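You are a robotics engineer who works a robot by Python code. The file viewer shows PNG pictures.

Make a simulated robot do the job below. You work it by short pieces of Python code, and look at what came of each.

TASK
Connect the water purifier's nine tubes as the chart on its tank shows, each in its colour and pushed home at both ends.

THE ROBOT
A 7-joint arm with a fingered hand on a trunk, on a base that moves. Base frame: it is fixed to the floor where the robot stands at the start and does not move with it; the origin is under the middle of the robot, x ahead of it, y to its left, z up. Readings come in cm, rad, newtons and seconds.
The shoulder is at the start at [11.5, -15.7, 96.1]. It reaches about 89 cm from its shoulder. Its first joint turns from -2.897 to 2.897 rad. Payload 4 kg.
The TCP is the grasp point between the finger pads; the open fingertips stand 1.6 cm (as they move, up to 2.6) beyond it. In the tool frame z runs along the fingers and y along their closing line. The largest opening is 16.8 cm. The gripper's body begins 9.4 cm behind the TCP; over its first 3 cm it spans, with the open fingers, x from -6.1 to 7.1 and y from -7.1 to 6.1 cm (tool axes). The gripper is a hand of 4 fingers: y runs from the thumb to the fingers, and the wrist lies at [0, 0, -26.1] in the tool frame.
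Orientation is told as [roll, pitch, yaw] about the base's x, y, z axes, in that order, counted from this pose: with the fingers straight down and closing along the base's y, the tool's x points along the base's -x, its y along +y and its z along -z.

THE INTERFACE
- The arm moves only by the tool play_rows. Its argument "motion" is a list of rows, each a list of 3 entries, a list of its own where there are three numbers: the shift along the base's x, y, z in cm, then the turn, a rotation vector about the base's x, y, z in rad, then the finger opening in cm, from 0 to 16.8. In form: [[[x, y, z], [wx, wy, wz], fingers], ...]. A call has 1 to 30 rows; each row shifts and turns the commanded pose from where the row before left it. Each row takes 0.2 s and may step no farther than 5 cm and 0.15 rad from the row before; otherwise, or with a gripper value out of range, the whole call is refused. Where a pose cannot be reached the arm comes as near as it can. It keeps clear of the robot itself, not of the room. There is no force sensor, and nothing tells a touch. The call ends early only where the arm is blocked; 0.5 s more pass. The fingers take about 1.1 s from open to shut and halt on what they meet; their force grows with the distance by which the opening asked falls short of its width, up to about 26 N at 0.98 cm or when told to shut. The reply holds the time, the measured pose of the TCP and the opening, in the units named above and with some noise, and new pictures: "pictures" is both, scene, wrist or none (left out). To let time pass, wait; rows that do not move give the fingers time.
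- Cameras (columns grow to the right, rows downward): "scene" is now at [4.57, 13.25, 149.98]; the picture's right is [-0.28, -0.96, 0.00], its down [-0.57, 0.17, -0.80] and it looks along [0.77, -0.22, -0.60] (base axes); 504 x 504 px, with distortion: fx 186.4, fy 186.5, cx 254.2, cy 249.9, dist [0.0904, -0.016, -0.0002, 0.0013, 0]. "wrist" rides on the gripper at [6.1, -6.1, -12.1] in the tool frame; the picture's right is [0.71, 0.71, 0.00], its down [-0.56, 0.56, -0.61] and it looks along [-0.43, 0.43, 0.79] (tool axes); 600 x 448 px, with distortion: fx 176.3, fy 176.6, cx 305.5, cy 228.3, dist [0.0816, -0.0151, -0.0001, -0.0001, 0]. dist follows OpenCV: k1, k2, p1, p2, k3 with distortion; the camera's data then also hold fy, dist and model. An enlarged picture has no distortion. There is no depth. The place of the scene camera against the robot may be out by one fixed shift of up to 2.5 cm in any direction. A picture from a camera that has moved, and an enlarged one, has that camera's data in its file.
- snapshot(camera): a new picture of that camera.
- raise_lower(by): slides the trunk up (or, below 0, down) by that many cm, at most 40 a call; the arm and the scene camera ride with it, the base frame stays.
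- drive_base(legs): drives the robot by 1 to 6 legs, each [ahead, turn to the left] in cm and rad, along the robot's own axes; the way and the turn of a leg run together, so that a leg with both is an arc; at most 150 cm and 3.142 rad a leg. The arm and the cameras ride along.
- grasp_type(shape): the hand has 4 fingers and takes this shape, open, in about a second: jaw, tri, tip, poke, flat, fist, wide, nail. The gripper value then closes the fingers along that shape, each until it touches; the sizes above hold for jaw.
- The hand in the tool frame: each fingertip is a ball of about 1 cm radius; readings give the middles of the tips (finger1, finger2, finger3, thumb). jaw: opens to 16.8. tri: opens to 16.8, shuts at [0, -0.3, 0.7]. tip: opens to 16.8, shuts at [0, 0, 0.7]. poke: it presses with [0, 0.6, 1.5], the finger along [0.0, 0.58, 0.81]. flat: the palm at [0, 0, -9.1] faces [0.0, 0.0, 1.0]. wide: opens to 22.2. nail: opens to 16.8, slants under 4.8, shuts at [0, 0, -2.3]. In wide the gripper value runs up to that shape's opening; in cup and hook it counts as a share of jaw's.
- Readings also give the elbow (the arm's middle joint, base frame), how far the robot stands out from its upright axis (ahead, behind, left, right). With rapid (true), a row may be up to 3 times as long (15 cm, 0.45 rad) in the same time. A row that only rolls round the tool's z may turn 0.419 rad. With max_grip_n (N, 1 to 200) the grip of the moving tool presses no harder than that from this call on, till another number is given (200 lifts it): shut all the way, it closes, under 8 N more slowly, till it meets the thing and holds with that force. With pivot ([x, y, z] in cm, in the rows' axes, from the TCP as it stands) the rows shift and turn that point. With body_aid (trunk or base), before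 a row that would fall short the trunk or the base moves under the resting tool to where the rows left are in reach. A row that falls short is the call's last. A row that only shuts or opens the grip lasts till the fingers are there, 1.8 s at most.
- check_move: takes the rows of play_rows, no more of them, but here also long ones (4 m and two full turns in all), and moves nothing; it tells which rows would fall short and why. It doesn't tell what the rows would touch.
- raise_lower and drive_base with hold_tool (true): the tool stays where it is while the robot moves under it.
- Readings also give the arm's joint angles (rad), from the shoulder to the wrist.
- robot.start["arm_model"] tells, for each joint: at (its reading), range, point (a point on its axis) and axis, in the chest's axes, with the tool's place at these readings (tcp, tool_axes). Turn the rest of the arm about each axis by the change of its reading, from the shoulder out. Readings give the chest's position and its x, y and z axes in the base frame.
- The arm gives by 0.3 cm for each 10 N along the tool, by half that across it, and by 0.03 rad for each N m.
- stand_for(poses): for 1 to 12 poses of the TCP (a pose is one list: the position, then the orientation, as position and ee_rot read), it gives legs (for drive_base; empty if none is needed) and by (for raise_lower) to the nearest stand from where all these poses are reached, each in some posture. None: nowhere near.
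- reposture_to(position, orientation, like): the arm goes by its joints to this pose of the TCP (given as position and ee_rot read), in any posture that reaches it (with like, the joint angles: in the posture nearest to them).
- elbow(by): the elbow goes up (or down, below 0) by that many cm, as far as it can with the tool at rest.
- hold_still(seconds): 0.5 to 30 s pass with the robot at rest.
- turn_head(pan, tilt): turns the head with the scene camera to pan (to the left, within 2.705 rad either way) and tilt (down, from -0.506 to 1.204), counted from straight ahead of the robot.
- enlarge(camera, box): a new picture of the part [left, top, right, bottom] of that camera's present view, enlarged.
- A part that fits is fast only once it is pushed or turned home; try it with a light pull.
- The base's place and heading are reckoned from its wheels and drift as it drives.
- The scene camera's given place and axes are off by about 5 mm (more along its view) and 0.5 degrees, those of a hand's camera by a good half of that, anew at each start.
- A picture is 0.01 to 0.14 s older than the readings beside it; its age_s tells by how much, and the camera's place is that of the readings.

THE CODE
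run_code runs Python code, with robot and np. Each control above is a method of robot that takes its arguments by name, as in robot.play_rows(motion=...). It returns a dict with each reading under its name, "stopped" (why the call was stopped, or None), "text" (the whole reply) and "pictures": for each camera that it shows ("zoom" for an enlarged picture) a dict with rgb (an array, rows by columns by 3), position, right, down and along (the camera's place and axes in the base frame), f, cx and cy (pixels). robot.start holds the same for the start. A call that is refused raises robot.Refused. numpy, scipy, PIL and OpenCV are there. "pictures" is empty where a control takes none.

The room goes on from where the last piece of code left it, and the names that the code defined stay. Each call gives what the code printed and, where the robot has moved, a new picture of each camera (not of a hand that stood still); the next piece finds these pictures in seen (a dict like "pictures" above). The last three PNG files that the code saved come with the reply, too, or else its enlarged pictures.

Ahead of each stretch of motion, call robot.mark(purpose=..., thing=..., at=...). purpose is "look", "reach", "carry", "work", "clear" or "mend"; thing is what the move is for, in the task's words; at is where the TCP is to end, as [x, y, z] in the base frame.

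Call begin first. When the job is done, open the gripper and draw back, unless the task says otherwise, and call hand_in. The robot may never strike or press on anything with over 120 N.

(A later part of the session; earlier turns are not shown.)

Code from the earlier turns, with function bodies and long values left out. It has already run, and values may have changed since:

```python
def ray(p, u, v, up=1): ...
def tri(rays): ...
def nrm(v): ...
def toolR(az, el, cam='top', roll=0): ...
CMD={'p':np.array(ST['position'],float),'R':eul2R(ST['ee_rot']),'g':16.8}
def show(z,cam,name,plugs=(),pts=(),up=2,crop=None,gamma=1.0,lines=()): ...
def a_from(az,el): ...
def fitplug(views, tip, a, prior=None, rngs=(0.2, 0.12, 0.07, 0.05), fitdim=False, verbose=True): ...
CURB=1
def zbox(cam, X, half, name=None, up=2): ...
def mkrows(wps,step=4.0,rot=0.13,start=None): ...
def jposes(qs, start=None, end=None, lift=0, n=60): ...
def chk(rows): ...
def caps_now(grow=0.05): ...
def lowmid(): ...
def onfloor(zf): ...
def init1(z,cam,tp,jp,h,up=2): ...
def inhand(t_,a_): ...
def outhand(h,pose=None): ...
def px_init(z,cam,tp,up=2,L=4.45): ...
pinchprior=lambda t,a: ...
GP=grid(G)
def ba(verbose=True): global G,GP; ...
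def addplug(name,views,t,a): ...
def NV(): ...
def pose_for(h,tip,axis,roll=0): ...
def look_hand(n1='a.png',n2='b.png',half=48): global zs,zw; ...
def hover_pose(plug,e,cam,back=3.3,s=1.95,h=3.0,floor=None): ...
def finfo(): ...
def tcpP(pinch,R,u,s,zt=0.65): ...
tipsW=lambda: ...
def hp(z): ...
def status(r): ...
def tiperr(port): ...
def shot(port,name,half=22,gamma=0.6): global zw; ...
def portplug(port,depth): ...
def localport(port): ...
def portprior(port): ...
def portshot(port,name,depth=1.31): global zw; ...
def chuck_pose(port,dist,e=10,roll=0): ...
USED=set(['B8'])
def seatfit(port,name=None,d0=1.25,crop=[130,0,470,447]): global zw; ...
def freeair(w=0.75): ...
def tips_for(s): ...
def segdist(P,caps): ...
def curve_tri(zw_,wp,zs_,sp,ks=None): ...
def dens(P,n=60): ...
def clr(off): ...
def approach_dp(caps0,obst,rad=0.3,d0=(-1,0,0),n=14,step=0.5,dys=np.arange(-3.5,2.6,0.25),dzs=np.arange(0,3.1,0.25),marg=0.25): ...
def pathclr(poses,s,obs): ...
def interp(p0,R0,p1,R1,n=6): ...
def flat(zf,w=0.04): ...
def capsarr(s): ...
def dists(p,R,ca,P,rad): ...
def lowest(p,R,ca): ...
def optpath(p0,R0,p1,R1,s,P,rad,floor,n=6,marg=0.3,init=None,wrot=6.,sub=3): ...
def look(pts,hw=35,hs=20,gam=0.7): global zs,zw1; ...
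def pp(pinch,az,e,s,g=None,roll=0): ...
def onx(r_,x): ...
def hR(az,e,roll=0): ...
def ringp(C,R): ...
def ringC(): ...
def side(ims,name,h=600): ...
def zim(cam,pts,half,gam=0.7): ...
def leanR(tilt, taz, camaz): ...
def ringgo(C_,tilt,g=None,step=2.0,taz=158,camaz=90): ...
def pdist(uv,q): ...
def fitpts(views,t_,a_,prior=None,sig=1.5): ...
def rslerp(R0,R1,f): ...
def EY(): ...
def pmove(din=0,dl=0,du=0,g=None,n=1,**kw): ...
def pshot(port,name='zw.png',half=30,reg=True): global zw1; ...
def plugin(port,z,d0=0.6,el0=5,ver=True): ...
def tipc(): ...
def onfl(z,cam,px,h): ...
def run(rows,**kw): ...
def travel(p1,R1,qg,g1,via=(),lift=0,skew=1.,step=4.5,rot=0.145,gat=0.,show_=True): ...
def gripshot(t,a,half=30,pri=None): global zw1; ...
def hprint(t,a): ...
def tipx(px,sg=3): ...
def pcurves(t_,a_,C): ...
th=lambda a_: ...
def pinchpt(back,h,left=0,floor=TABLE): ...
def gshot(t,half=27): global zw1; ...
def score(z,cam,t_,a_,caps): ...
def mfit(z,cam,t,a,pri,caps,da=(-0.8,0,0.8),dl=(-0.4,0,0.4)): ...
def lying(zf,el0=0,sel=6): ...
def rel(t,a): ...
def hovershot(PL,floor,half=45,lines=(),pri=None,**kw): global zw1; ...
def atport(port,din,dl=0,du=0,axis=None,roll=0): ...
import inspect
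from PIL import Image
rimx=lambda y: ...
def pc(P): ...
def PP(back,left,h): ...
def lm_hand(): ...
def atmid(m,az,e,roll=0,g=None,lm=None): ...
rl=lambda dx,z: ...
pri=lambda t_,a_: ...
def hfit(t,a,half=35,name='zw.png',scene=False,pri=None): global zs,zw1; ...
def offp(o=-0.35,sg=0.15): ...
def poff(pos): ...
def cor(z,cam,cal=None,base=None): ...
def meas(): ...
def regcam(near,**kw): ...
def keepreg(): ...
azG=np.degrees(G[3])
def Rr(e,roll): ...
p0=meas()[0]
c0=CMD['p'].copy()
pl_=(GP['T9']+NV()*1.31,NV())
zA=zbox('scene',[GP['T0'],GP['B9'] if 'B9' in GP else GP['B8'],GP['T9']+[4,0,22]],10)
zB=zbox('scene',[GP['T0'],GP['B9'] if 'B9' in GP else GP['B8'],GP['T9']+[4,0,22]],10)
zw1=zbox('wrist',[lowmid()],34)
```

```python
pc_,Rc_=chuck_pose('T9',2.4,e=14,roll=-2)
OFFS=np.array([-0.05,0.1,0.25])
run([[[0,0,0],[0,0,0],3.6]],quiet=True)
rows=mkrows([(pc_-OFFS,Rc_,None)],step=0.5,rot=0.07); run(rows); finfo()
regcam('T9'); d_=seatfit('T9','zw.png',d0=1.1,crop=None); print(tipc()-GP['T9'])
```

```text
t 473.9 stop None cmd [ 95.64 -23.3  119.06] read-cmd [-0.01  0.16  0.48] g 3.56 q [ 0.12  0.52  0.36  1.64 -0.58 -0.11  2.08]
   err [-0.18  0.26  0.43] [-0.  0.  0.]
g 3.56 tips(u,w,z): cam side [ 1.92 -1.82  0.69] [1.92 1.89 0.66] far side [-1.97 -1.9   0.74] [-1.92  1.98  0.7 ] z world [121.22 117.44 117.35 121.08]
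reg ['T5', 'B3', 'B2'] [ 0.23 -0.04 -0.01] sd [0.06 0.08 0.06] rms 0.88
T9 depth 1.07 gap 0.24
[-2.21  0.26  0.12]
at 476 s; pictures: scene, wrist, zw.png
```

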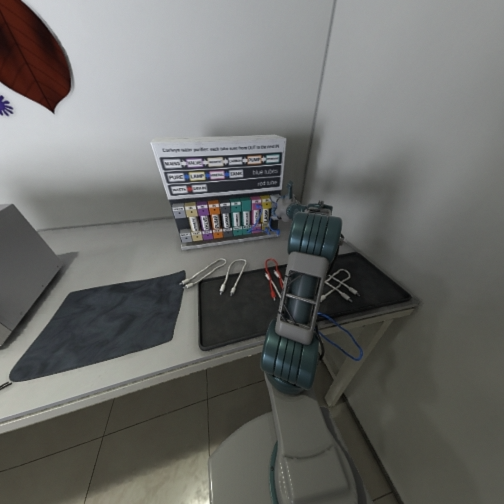

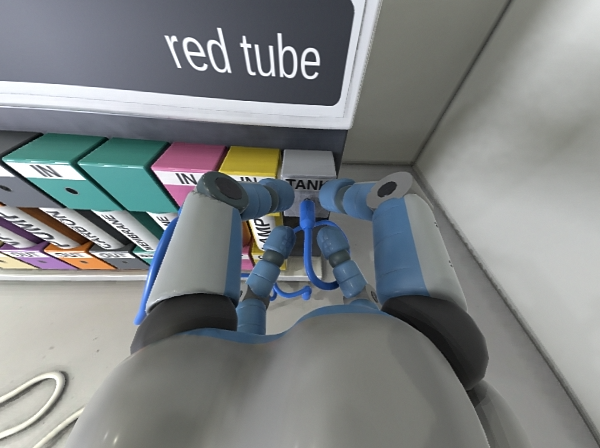

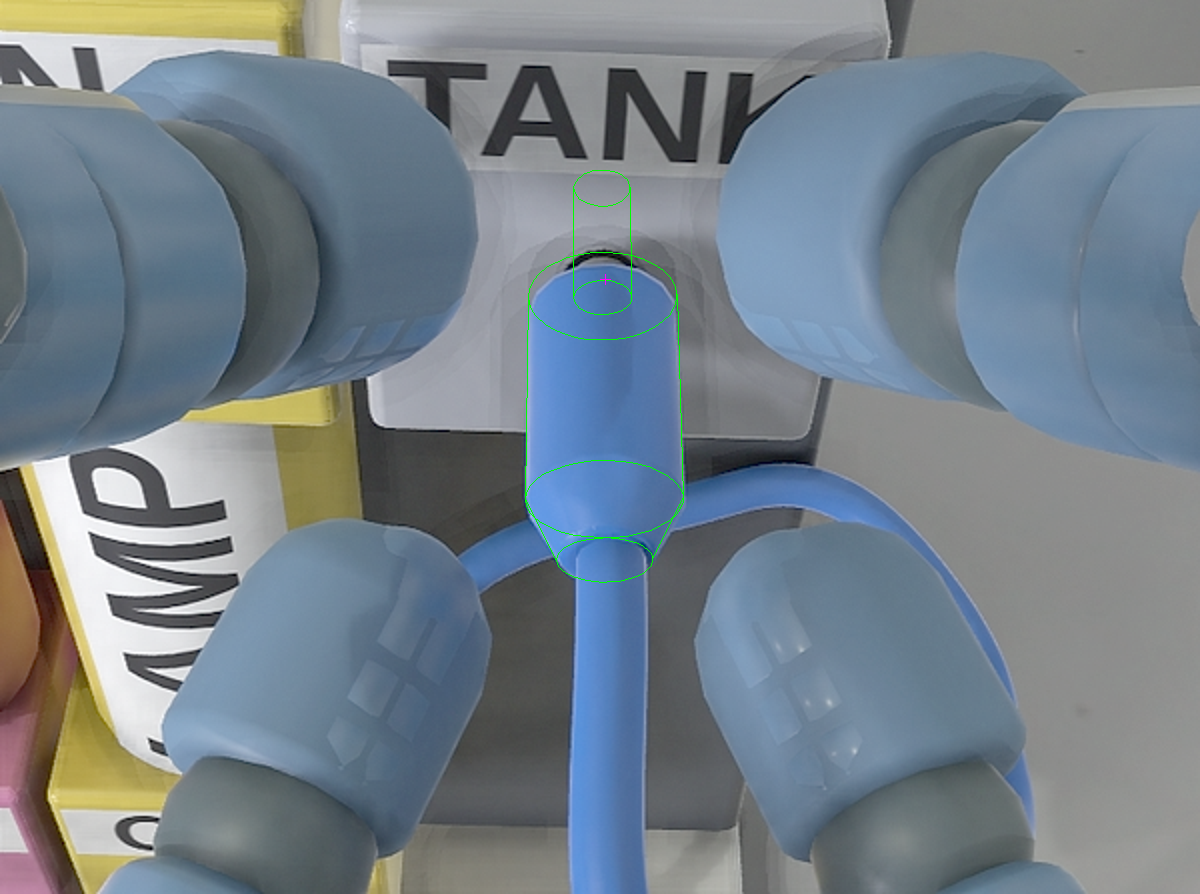

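```python
pc_,Rc_=chuck_pose('T9',2.25,e=5,roll=0)
OFFS=meas()[0]-CMD['p']; print(OFFS); POFFl=poff(robot.snapshot(camera='wrist')['pictures']['wrist']['position']).copy()
robot.mark(purpose='work',thing='blue tube',at=(pc_+NV()*0.4).tolist())
rows=mkrows([(pc_-OFFS+[0,0.12,-0.1],Rc_,2.6)],step=0.5,rot=0.07); run(rows); keepreg(); finfo(); print(tipc()-GP['T9'])
zw1=zbox('wrist',[GP['T9']-NV()*2],34); show(zw1,'w','zw.png',[(GP['T9']+NV()*0.95,NV())],gamma=0.55,pts=[GP['T9'],tipc()])
```

```text
[0.09 0.23 0.4 ]
t 477.2 stop None cmd [ 95.63 -23.32 118.71] read-cmd [-0.29  0.12  0.43] g 2.74 q [ 0.13  0.54  0.42  1.73 -0.69 -0.37  2.  ]
   err [-0.27  0.1   0.26] [-0.    0.    0.01]
g 2.74 tips(u,w,z): cam side [ 0.98 -1.03  0.17] [1.18 1.17 0.22] far side [-1.03 -1.1   0.16] [-1.03  1.    0.21] z world [120.18 118.17 118.16 120.37]
[-2.95  0.15  0.03]
at 478 s; pictures: scene, wrist, zw.png
```

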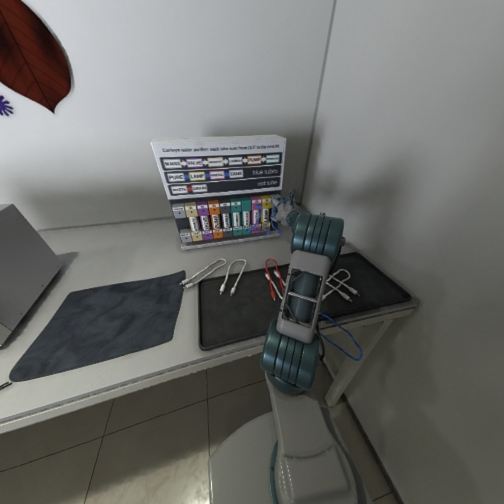

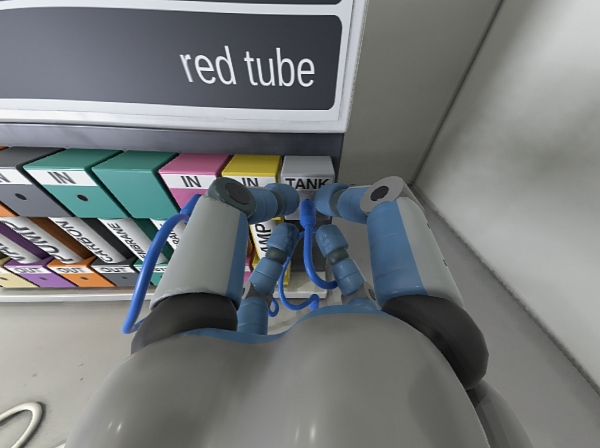

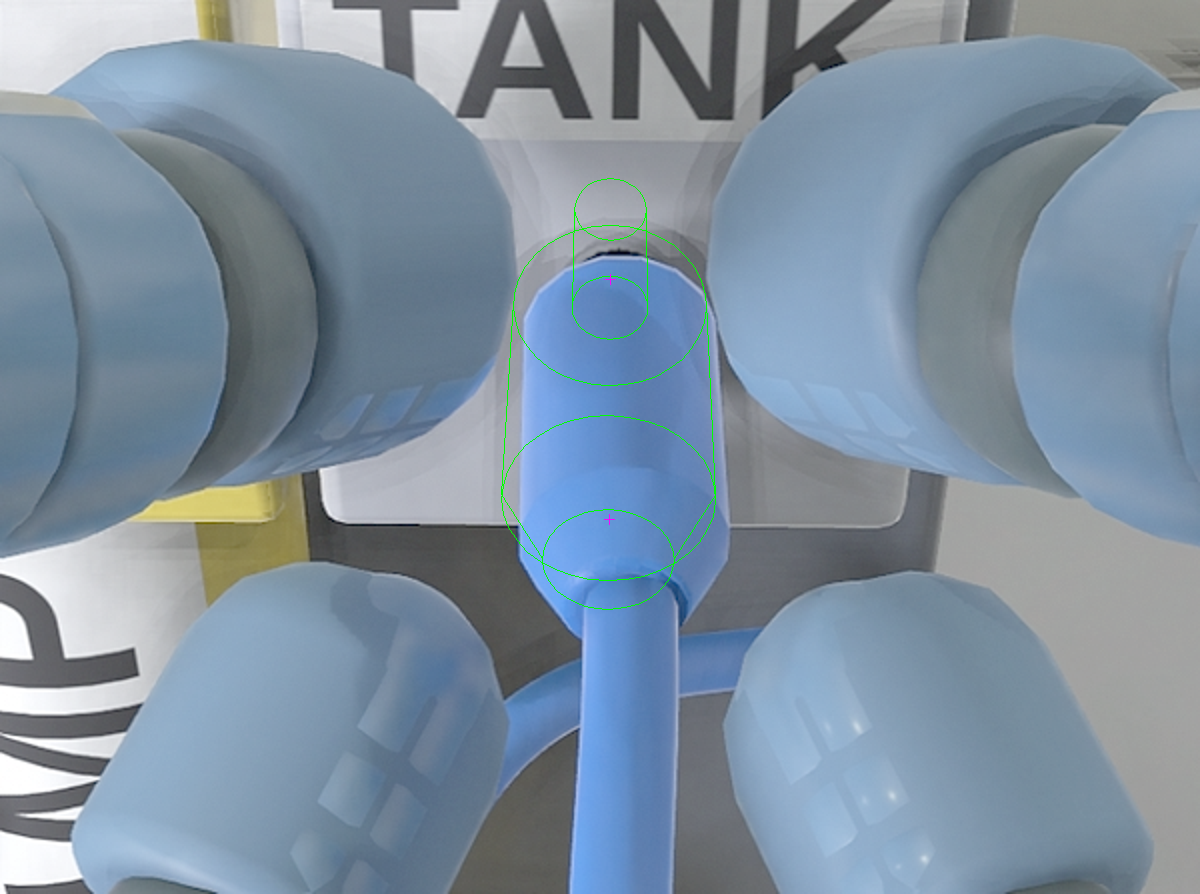

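```python
run([[[0,-0.08,-0.05],[0,0,0],1.6],[[0,0,0],[0,0,0],0.0]],quiet=True); keepreg(); finfo(); p0=meas()[0]; c0=CMD['p'].copy(); print(tipc()-GP['T9'])
ims=[]
for k in range(3):
    pmove(0.4,0,0,n=2,quiet=True); keepreg(); adv=meas()[0]-p0; print('cmd',((CMD['p']-c0)@NV()).round(2),'adv',adv.round(2),'ring',(tipc()-GP['T9']).round(2))
    z_=robot.enlarge(camera='wrist',box=[236,140,376,245])['pictures']['zoom']; ims.append(Image.fromarray((255*(z_['rgb']/255.)**0.6).astype(np.uint8)))
    if (CMD['p']-c0)@NV()-adv@NV()>0.75: break
finfo(); side(ims,'a.png',h=450)
```

```text
g 1.17 tips(u,w,z): cam side [ 0.81 -0.83  0.57] [0.93 1.   0.6 ] far side [-1.05 -1.02  0.59] [-1.19  1.15  0.68] z world [119.78 117.93 117.78 119.9 ]
[-2.32  0.02 -0.32]
cmd 0.4 adv [-0.04  0.08 -0.02] ring [-2.43  0.09 -0.35]
cmd 0.8 adv [ 0.14  0.02 -0.11] ring [-2.25  0.03 -0.43]
cmd 1.2 adv [ 0.67 -0.09  0.18] ring [-1.72 -0.08 -0.14]
g 1.27 tips(u,w,z): cam side [ 0.65 -0.74  0.47] [0.81 0.85 0.55] far side [-0.92 -0.95  0.56] [-1.1   1.08  0.55] z world [119.81 118.24 118.06 119.96]
at 484 s; pictures: scene, wrist, a.png
```

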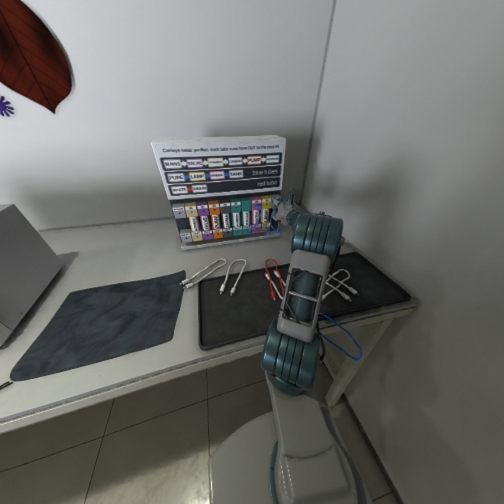

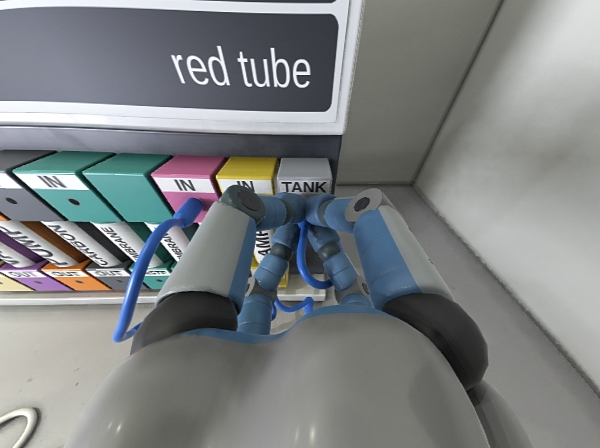

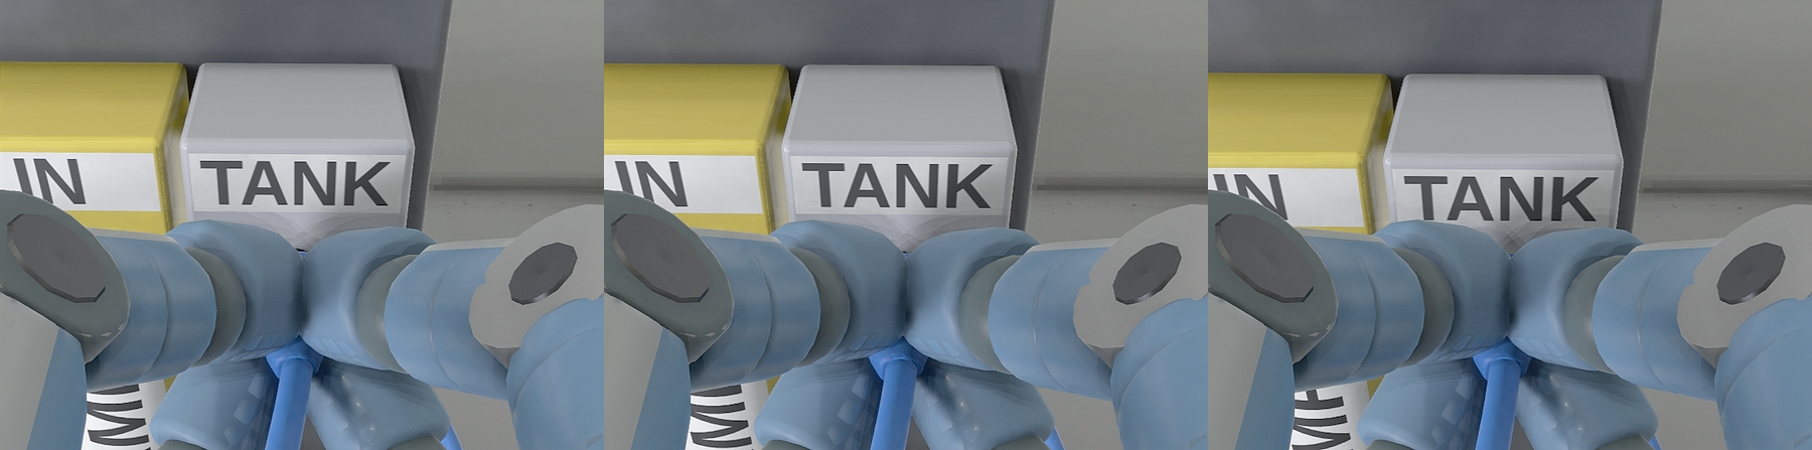

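```python
def lab(box=[236,140,376,245]):
    z_=robot.enlarge(camera='wrist',box=box)['pictures']['zoom']; return z_['rgb']
def shift(a_,b_,reg=(slice(30,215),slice(10,420))):
    import cv2
    A=cv2.cvtColor(a_[reg],cv2.COLOR_RGB2GRAY).astype(np.float32); B=cv2.cvtColor(b_[reg],cv2.COLOR_RGB2GRAY).astype(np.float32)
    return np.round(cv2.phaseCorrelate(A,B,cv2.createHanningWindow(A.shape[::-1],cv2.CV_32F))[0],1)
i0=lab(); pmove(0.3,0,0,n=1,quiet=True); keepreg(); i1=lab(); print('cmd',((CMD['p']-c0)@NV()).round(2),'adv',(meas()[0]-p0).round(2),'px',shift(i0,i1))
pmove(-0.8,0,0,n=2,quiet=True); run([[[0,0,0],[0,0,0],3.8]],quiet=True)
robot.mark(purpose='clear',thing='blue tube',at=(CMD['p']-NV()*1.5).tolist())
pmove(-1.0,0,0.3,n=1); regcam('T9'); d_=seatfit('T9','zw.png',d0=1.3,crop=None)
```

```text
cmd 1.5 adv [ 0.7  -0.09  0.22] px [-0.2  2.2]
t 487.3 stop None cmd [ 95.33 -23.39 118.96] read-cmd [-0.15  0.09  0.28] g 3.88 q [ 0.13  0.54  0.41  1.74 -0.7  -0.36  2.  ]
   err [-0.16  0.09  0.31] [-0.    0.    0.01]
reg ['T5', 'T4', 'B3', 'B2'] [0.09 0.03 0.16] sd [0.06 0.08 0.05] rms 0.63
T9 depth 1.47 gap -0.16
at 489 s; pictures: scene, wrist, zw.png
```

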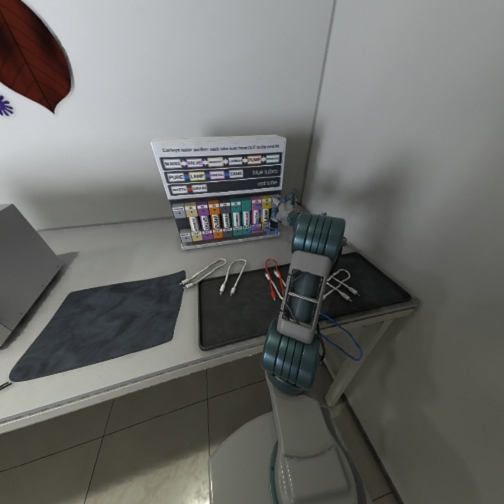

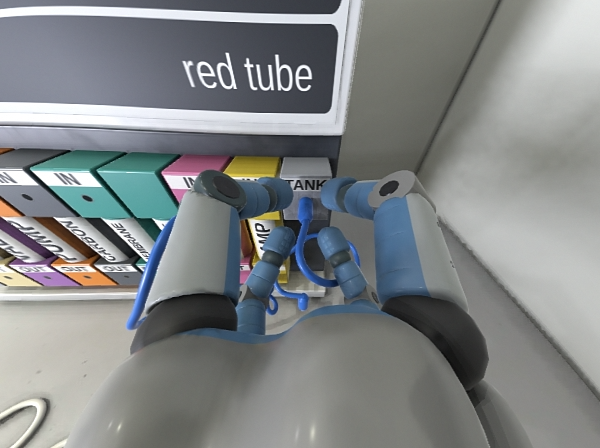

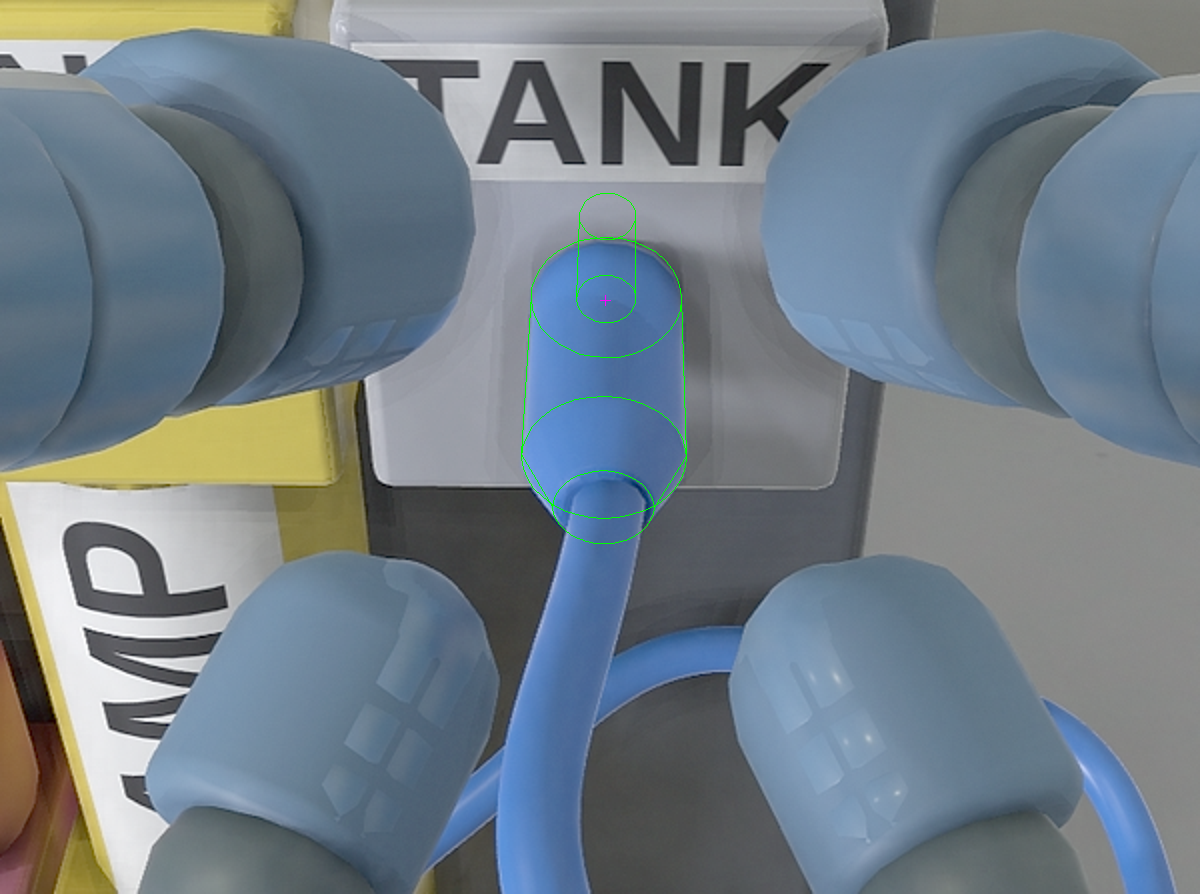

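```python
USED.add('T9')
w=[(CMD['p']+[-2,0,1.2],toolR(azG,8),None,1.5),(np.array([85.,-21,119.5]),toolR(azG,22),None,3)]
rows=mkrows(w,rot=0.08); chk(rows); robot.mark(purpose='clear',thing='blue tube',at=w[-1][0].tolist()); run(rows)
zw1=zbox('wrist',[[96,-23,118],[94,-22,102]],45); show(zw1,'w','zw.png',gamma=0.6); zs=zbox('scene',[[96,-23,118],[92,-18,102]],14); show(zs,'s','zs.png',gamma=0.7)
```

```text
6 rows: every row is in reach
t 490.2 stop None cmd [ 85.  -21.  119.5] read-cmd [-0.11  0.19  0.48] g 3.86 q [ 0.14  0.64 -0.01  1.97 -0.69  0.09  2.09]
   err [0.01 0.02 0.46] [0. 0. 0.]
at 491 s; pictures: scene, wrist, zw.png, zs.png
```

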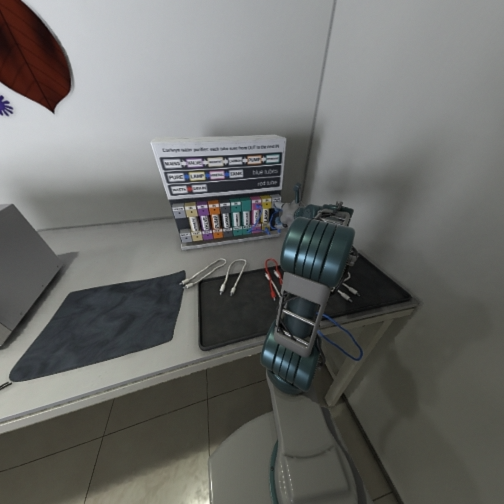

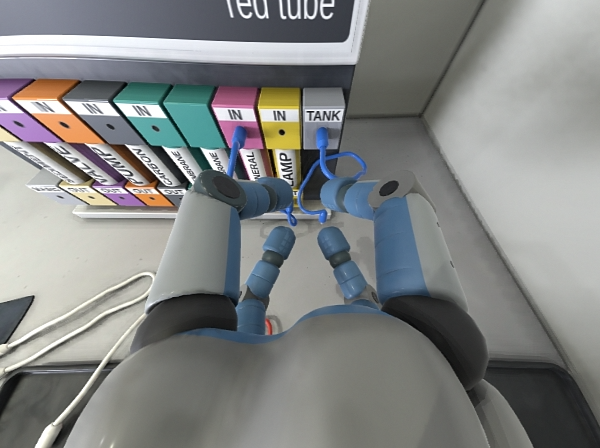

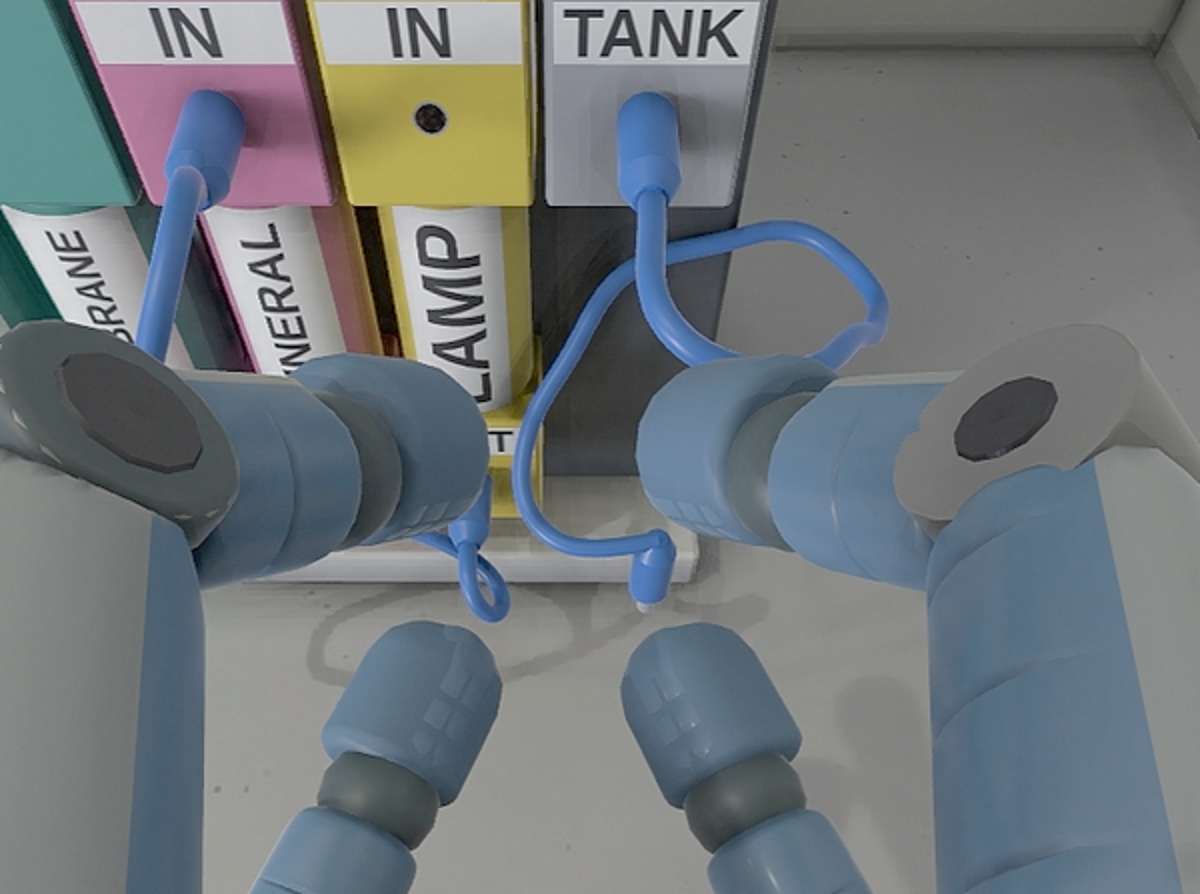

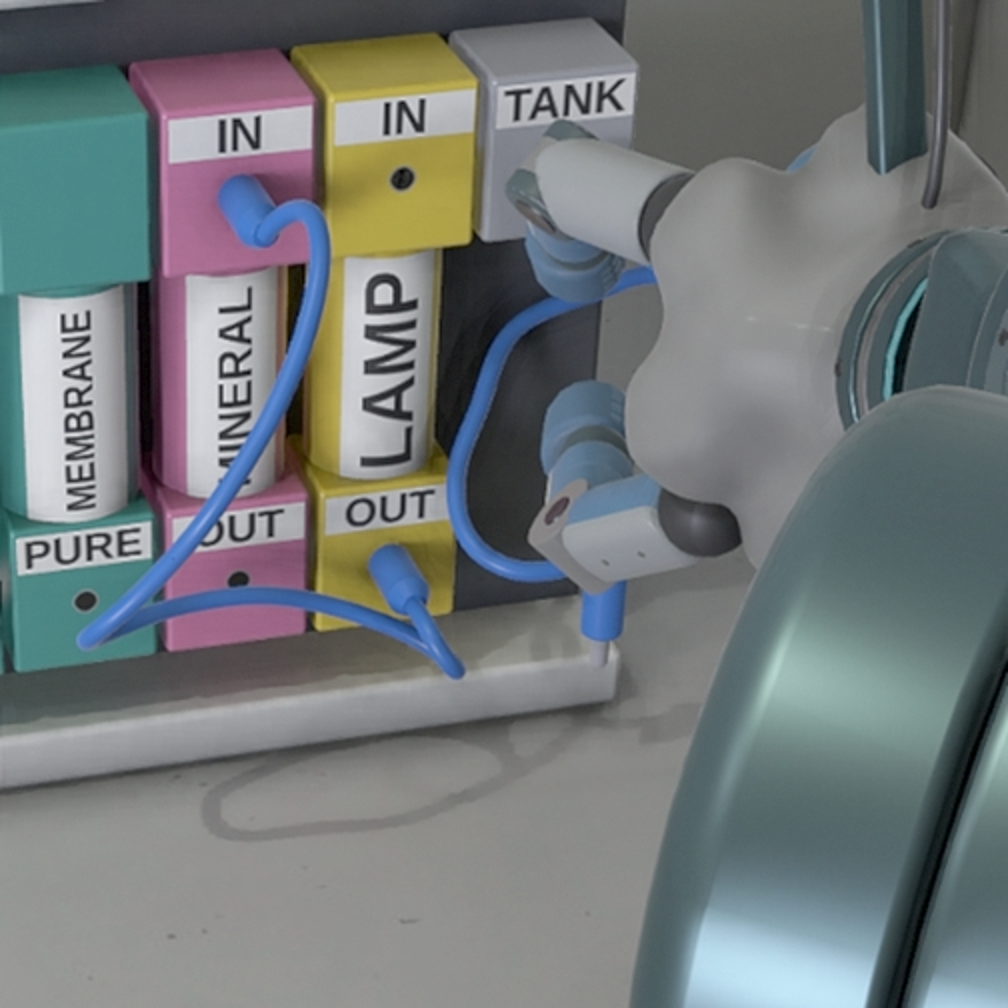

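```python
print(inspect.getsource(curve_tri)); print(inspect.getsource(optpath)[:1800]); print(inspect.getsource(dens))
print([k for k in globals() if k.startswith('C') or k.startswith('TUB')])
tip=tri([ray(cor(zw1,'w'),643,607,2),ray(cor(zs,'s'),598,661,2)]); print(tip)
t0=tip[0]; a0=np.array([0.02,0,-1.]); a0=nrm(a0)
zw2=zbox('wrist',[t0+[0,0,2]],16); zs2=zbox('scene',[t0+[0,0,2]],8)
t1,a1=fitplug([(zw2,'w',caps_now(0.05)),(zs2,'s',caps_now(0.2))],t0,a0,verbose=True); print(t1,a1)
side([show(zw2,'w','a.png',[(t1,a1)],gamma=0.6),show(zs2,'s','a.png',[(t1,a1)],gamma=0.6)],'a.png')
```

```text
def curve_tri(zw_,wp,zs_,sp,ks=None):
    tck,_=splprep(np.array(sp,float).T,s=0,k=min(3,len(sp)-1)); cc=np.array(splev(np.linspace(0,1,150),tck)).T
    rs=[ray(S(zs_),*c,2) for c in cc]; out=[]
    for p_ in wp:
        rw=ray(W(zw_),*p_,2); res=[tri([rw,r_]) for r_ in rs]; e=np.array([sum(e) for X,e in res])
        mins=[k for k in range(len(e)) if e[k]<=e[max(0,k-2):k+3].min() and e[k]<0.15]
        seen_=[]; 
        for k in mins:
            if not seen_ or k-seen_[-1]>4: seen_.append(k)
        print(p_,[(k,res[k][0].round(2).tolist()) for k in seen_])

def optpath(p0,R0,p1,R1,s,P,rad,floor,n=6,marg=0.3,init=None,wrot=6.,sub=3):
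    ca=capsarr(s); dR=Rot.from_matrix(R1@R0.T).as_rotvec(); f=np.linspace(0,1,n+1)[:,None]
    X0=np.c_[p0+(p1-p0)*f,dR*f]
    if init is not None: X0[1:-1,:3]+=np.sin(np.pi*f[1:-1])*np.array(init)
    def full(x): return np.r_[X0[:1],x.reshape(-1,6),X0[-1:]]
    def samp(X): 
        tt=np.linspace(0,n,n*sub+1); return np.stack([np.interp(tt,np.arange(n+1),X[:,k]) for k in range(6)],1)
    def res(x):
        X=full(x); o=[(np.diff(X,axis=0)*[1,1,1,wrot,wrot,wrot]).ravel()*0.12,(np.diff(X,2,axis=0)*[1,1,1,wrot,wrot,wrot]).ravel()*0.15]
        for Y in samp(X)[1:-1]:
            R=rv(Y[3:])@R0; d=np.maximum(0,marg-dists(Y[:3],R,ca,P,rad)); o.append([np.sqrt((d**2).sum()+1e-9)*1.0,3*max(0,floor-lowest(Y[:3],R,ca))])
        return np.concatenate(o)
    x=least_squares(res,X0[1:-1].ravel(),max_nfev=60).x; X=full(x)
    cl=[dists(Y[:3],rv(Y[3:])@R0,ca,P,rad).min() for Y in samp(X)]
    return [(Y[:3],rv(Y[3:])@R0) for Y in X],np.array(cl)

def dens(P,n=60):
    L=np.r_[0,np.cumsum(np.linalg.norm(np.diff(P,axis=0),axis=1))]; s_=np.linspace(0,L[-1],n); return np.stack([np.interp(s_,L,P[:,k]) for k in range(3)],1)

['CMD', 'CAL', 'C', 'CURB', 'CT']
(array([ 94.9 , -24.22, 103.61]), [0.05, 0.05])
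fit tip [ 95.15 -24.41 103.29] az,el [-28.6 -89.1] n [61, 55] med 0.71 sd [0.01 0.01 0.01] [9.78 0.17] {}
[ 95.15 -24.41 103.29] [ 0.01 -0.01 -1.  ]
at 491 s; pictures: a.png
```

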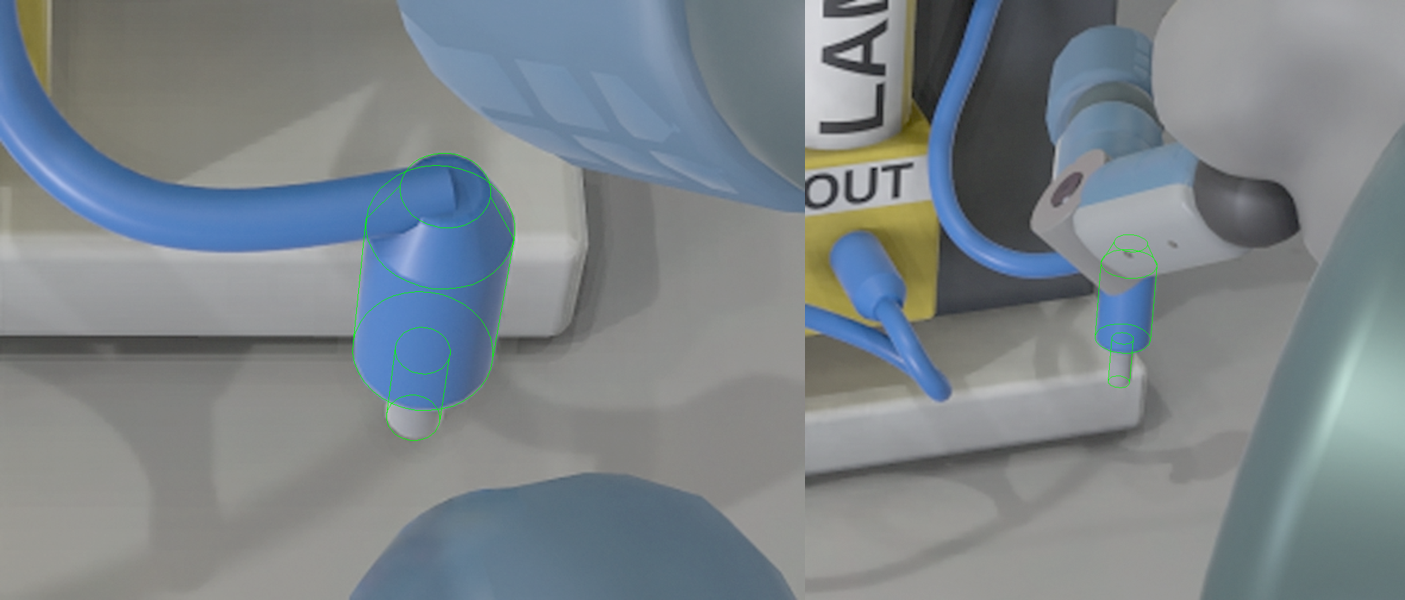

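```python
PL=(t1,a1)
curve_tri(zw1,[(590,548),(540,530),(522,470),(535,410),(570,350),(605,290),(640,262),(700,247),(770,232)],zs,[(575,570),(555,572),(510,570),(470,545),(457,490),(470,430),(490,370),(520,325),(555,307),(650,275)])
print(CURB if np.size(CURB)<100 else np.shape(CURB))
```

```text
(590, 548) [(9, [95.02, -22.24, 107.13])]
(540, 530) [(26, [95.58, -20.64, 107.44])]
(522, 470) [(44, [97.34, -20.13, 108.27]), (138, [87.27, -20.4, 120.4])]
(535, 410) [(64, [98.24, -20.59, 110.05]), (127, [90.0, -20.61, 118.87])]
(570, 350) [(80, [100.07, -21.74, 110.74]), (120, [93.47, -21.43, 117.02])]
(605, 290) [(101, [100.6, -22.81, 112.55]), (106, [99.54, -22.71, 113.46])]
(640, 262) [(102, [103.76, -24.2, 110.99])]
(700, 247) [(73, [119.01, -29.23, 99.5]), (124, [102.58, -25.88, 112.46])]
(770, 232) [(41, [150.88, -41.81, 75.76]), (141, [103.48, -28.22, 112.26])]
1
at 491 s; pictures: none, as the robot has not moved
```

```python
OFFS=np.array([0,0.1,0.42]); azp=8; e=25; ah=a_from(np.radians(azp),0)
M=PL[0]-PL[1]*2.65
w=[pp(M-ah*9+[0,0.8,5],azp-4,e,1.95,g=3.8)+(4,),pp(M-ah*6+[0,0,0.6],azp,e,1.8,g=3.2)+(3,),pp(M-ah*2.6+[0,0,-0.25],azp,e,1.8,g=3.2)+(1.5,)]
rows=mkrows(w); chk(rows); robot.mark(purpose='reach',thing='blue tube',at=pp(M,azp,e,1.8)[0].tolist()); run(rows+[[[0,0,0],[0,0,0],3.2]]); finfo(); print(lowmid()-M)
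zw1=zbox('wrist',[M],55); show(zw1,'w','zw.png',[PL],gamma=0.6); zs=zbox('scene',[M+[0,6,3]],26); show(zs,'s','zs.png',[PL],gamma=0.7)
```

```text
8 rows: every row is in reach
t 493.2 stop None cmd [ 92.71 -24.83 107.18] read-cmd [-0.02  0.1   0.33] g 3.18 q [ 0.27  0.47  0.55  1.63 -0.78  0.02  1.89]
   err [-0.03  0.2   0.34] [-0.    0.01  0.01]
g 3.18 tips(u,w,z): cam side [ 1.77 -1.85  0.7 ] [1.73 1.78 0.65] far side [-1.79 -1.8   0.68] [-1.74  1.73  0.5 ] z world [108.82 105.62 105.73 108.8 ]
[-2.65 -0.31 -0.27]
at 493 s; pictures: scene, wrist, zw.png, zs.png
```

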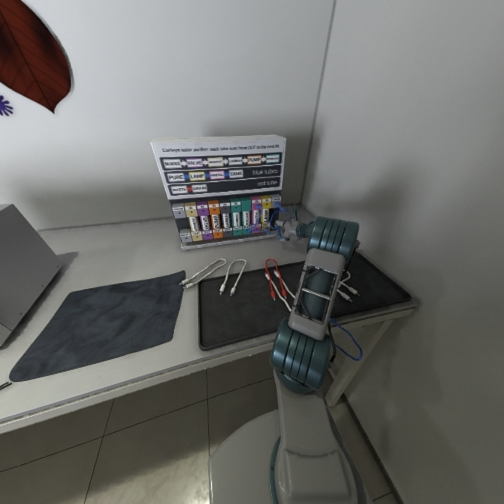

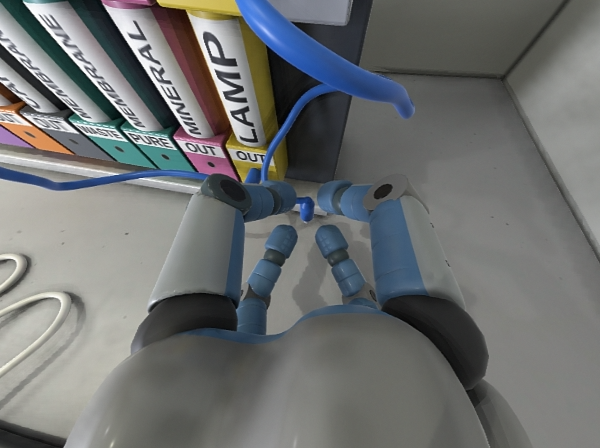

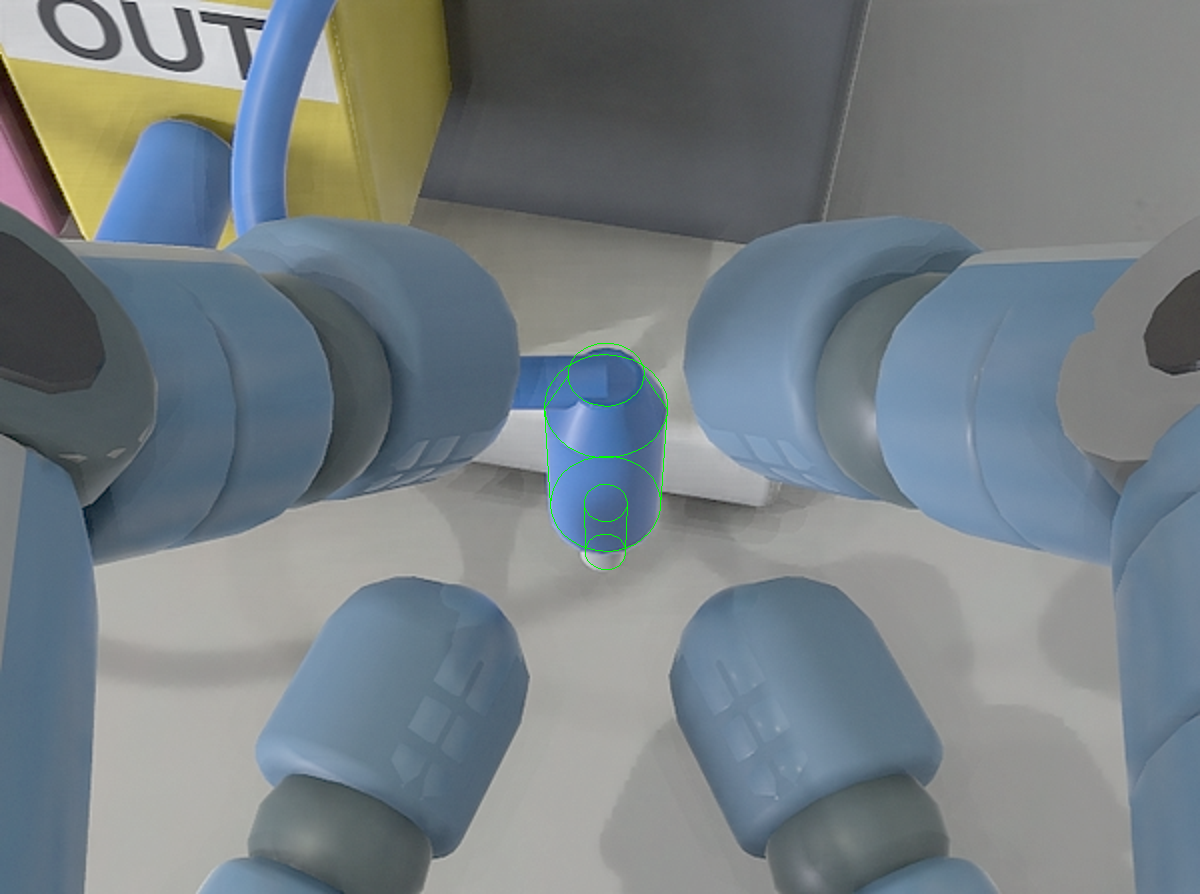

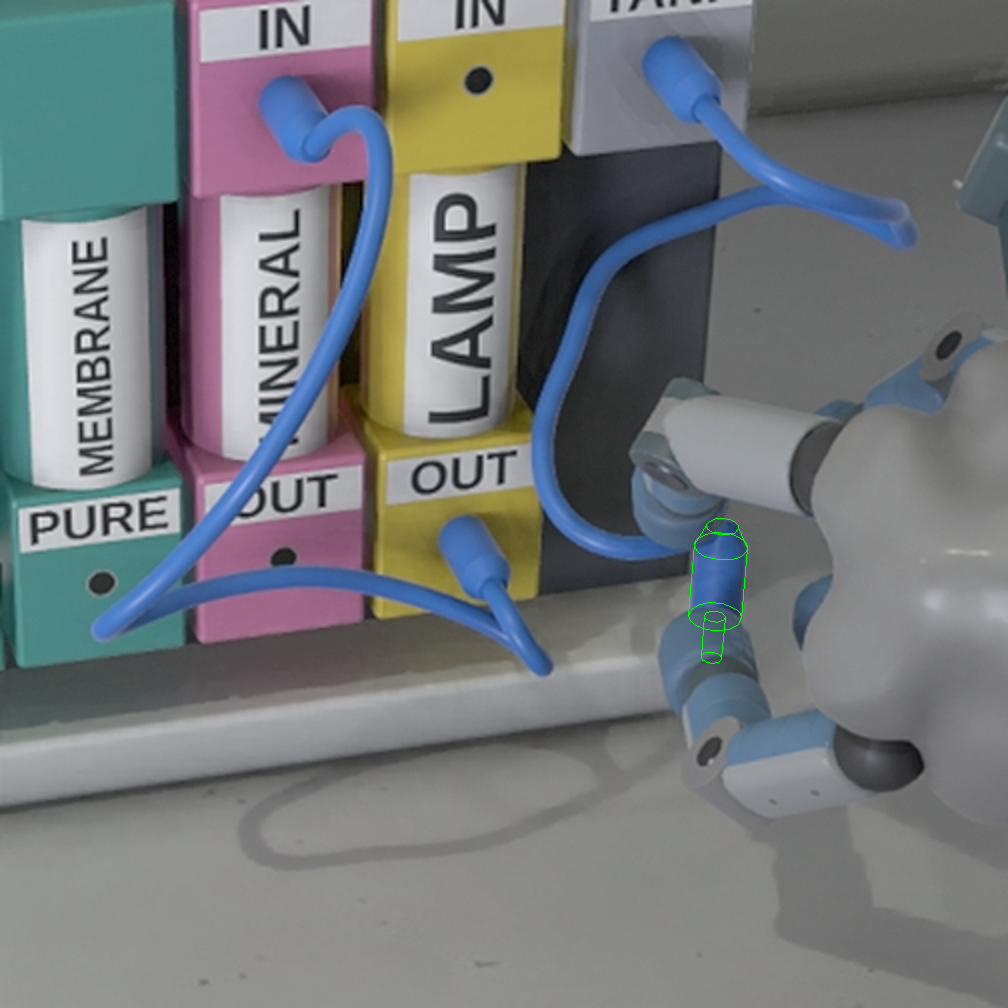

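```python
zw2=robot.enlarge(camera='wrist',box=[0,95,240,274])['pictures']['zoom']; show(zw2,'w','zw.png',gamma=0.7)
zw3=zbox('wrist',[M],20); zs3=zbox('scene',[M],8)
PL=fitplug([(zw3,'w',caps_now(0.05))],*PL,prior=lambda t_,a_:np.r_[(t_[2]-PL[0][2])/0.1,a_[:2]/0.02]); print(PL)
```

```text
fit tip [ 95.19 -24.35 103.12] az,el [-132.4  -90.7] n [55] med 0.61 sd [0.02 0.01 0.03] [11.22  0.19] {}
(array([ 95.19, -24.35, 103.12]), array([ 0.01,  0.01, -1.  ]))
at 493 s; pictures: zw.png
```

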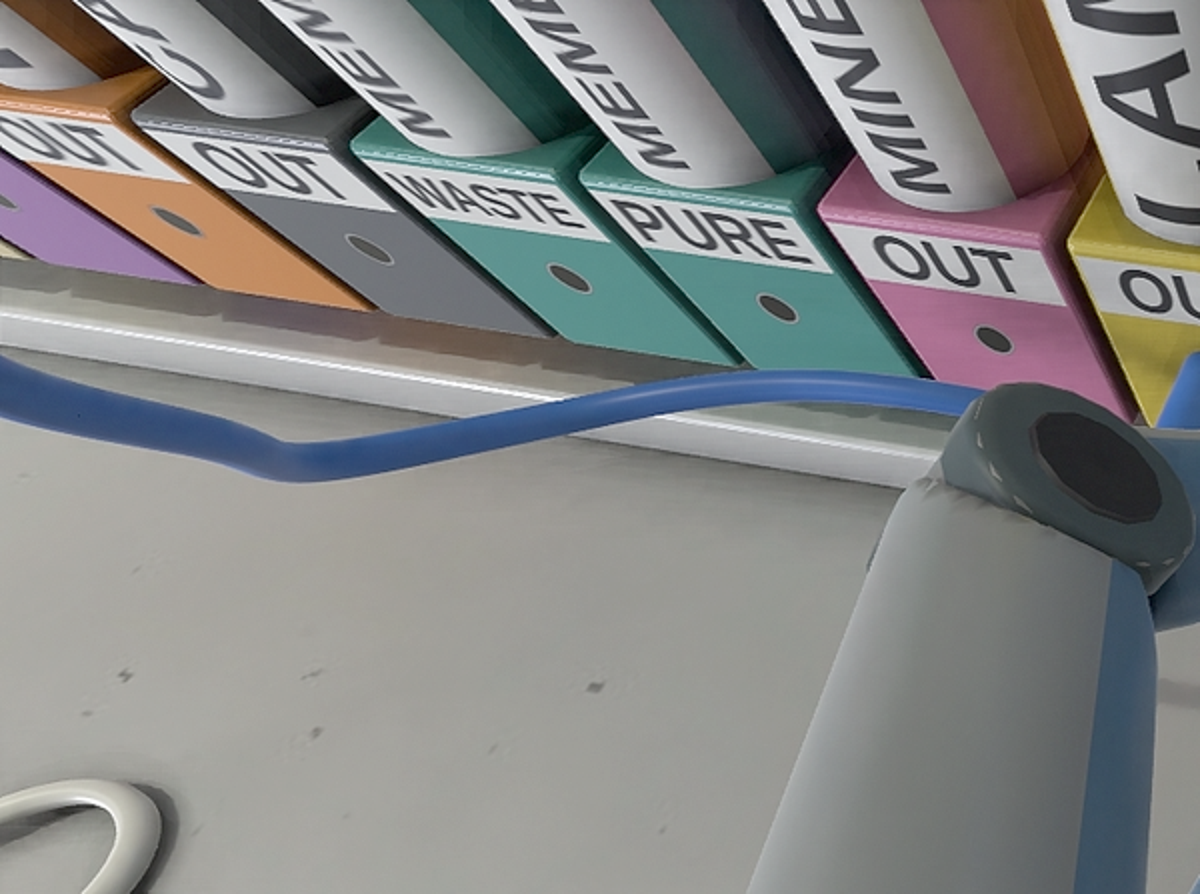

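```python
curve_tri(zw2,[(960,398),(880,388),(780,385),(660,398),(520,425),(400,452),(290,463)],zs,[(510,635),(440,600),(330,578),(230,585),(150,605),(104,630)])
curve_tri(zw2,[(220,440),(110,415),(10,388)],zs,[(104,630),(150,590),(230,505),(300,405),(360,290),(380,190)])
M=PL[0]-PL[1]*2.65; OFFS=np.array([-0.03,0.2,0.34])
w=[pp(M-ah*0.9+[0,0,-0.2],azp,e,1.8,g=3.2)+(0.9,),pp(M-ah*0.3+[0,0,-0.2],azp,e,1.8,g=3.2)+(0.6,)]
run(mkrows(w)+[[[0,0,0],[0,0,0],3.2]]); finfo(); print(lowmid()-M)
zw1=zbox('wrist',[M],36)
PL=fitplug([(zw1,'w',caps_now(0.05))],*PL,prior=lambda t_,a_:np.r_[(t_[2]-PL[0][2])/0.1,a_[:2]/0.1]); print(PL, lowmid()-(PL[0]-PL[1]*2.65))
show(zw1,'w','zw.png',[PL],gamma=0.6,pts=[lowmid()]); zs=zbox('scene',[M],10); show(zs,'s','zs.png',[PL],gamma=0.7)
```

```text
(960, 398) [(69, [96.81, -13.82, 106.68])]
(880, 388) [(85, [96.55, -12.48, 107.01])]
(780, 385) [(104, [96.09, -10.88, 107.33])]
(660, 398) [(116, [94.97, -9.66, 107.99]), (129, [95.45, -8.88, 107.45]), (148, [96.11, -7.75, 106.54])]
(520, 425) [(120, [93.4, -8.94, 108.92]), (130, [93.7, -8.33, 108.55]), (135, [93.84, -8.03, 108.35]), (140, [93.98, -7.73, 108.14]), (149, [94.21, -7.2, 107.73])]
(400, 452) [(120, [92.15, -8.6, 109.69]), (129, [92.37, -8.05, 109.39]), (134, [92.49, -7.75, 109.21]), (139, [92.61, -7.45, 109.02]), (148, [92.8, -6.91, 108.65])]
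(290, 463) [(128, [91.47, -7.84, 110.06]), (133, [91.57, -7.54, 109.9]), (138, [91.67, -7.24, 109.72]), (143, [91.76, -6.94, 109.54])]
(220, 440) [(24, [91.23, -8.08, 110.94])]
(110, 415) [(39, [90.64, -8.85, 112.2])]
(10, 388) [(50, [90.26, -9.38, 113.12])]
t 494.3 stop None cmd [ 95.07 -24.59 107.13] read-cmd [-0.29  0.18  0.46] g 3.18 q [ 0.26  0.43  0.61  1.53 -0.74  0.04  1.94]
   err [-0.08  0.25  0.51] [-0.01  0.01  0.01]
g 3.18 tips(u,w,z): cam side [ 1.77 -1.85  0.7 ] [1.73 1.78 0.65] far side [-1.79 -1.8   0.68] [-1.74  1.73  0.5 ] z world [108.94 105.74 105.85 108.91]
[-0.39 -0.05  0.02]
fit tip [ 95.27 -24.27 103.18] az,el [157.5 -90.1] n [43] med 0.26 sd [0.02 0.01 0.05] [114.96   0.25] {}
(array([ 95.27, -24.27, 103.18]), array([ 0., -0., -1.])) [-0.49 -0.15 -0.03]
at 494 s; pictures: scene, wrist, zw.png, zs.png
```

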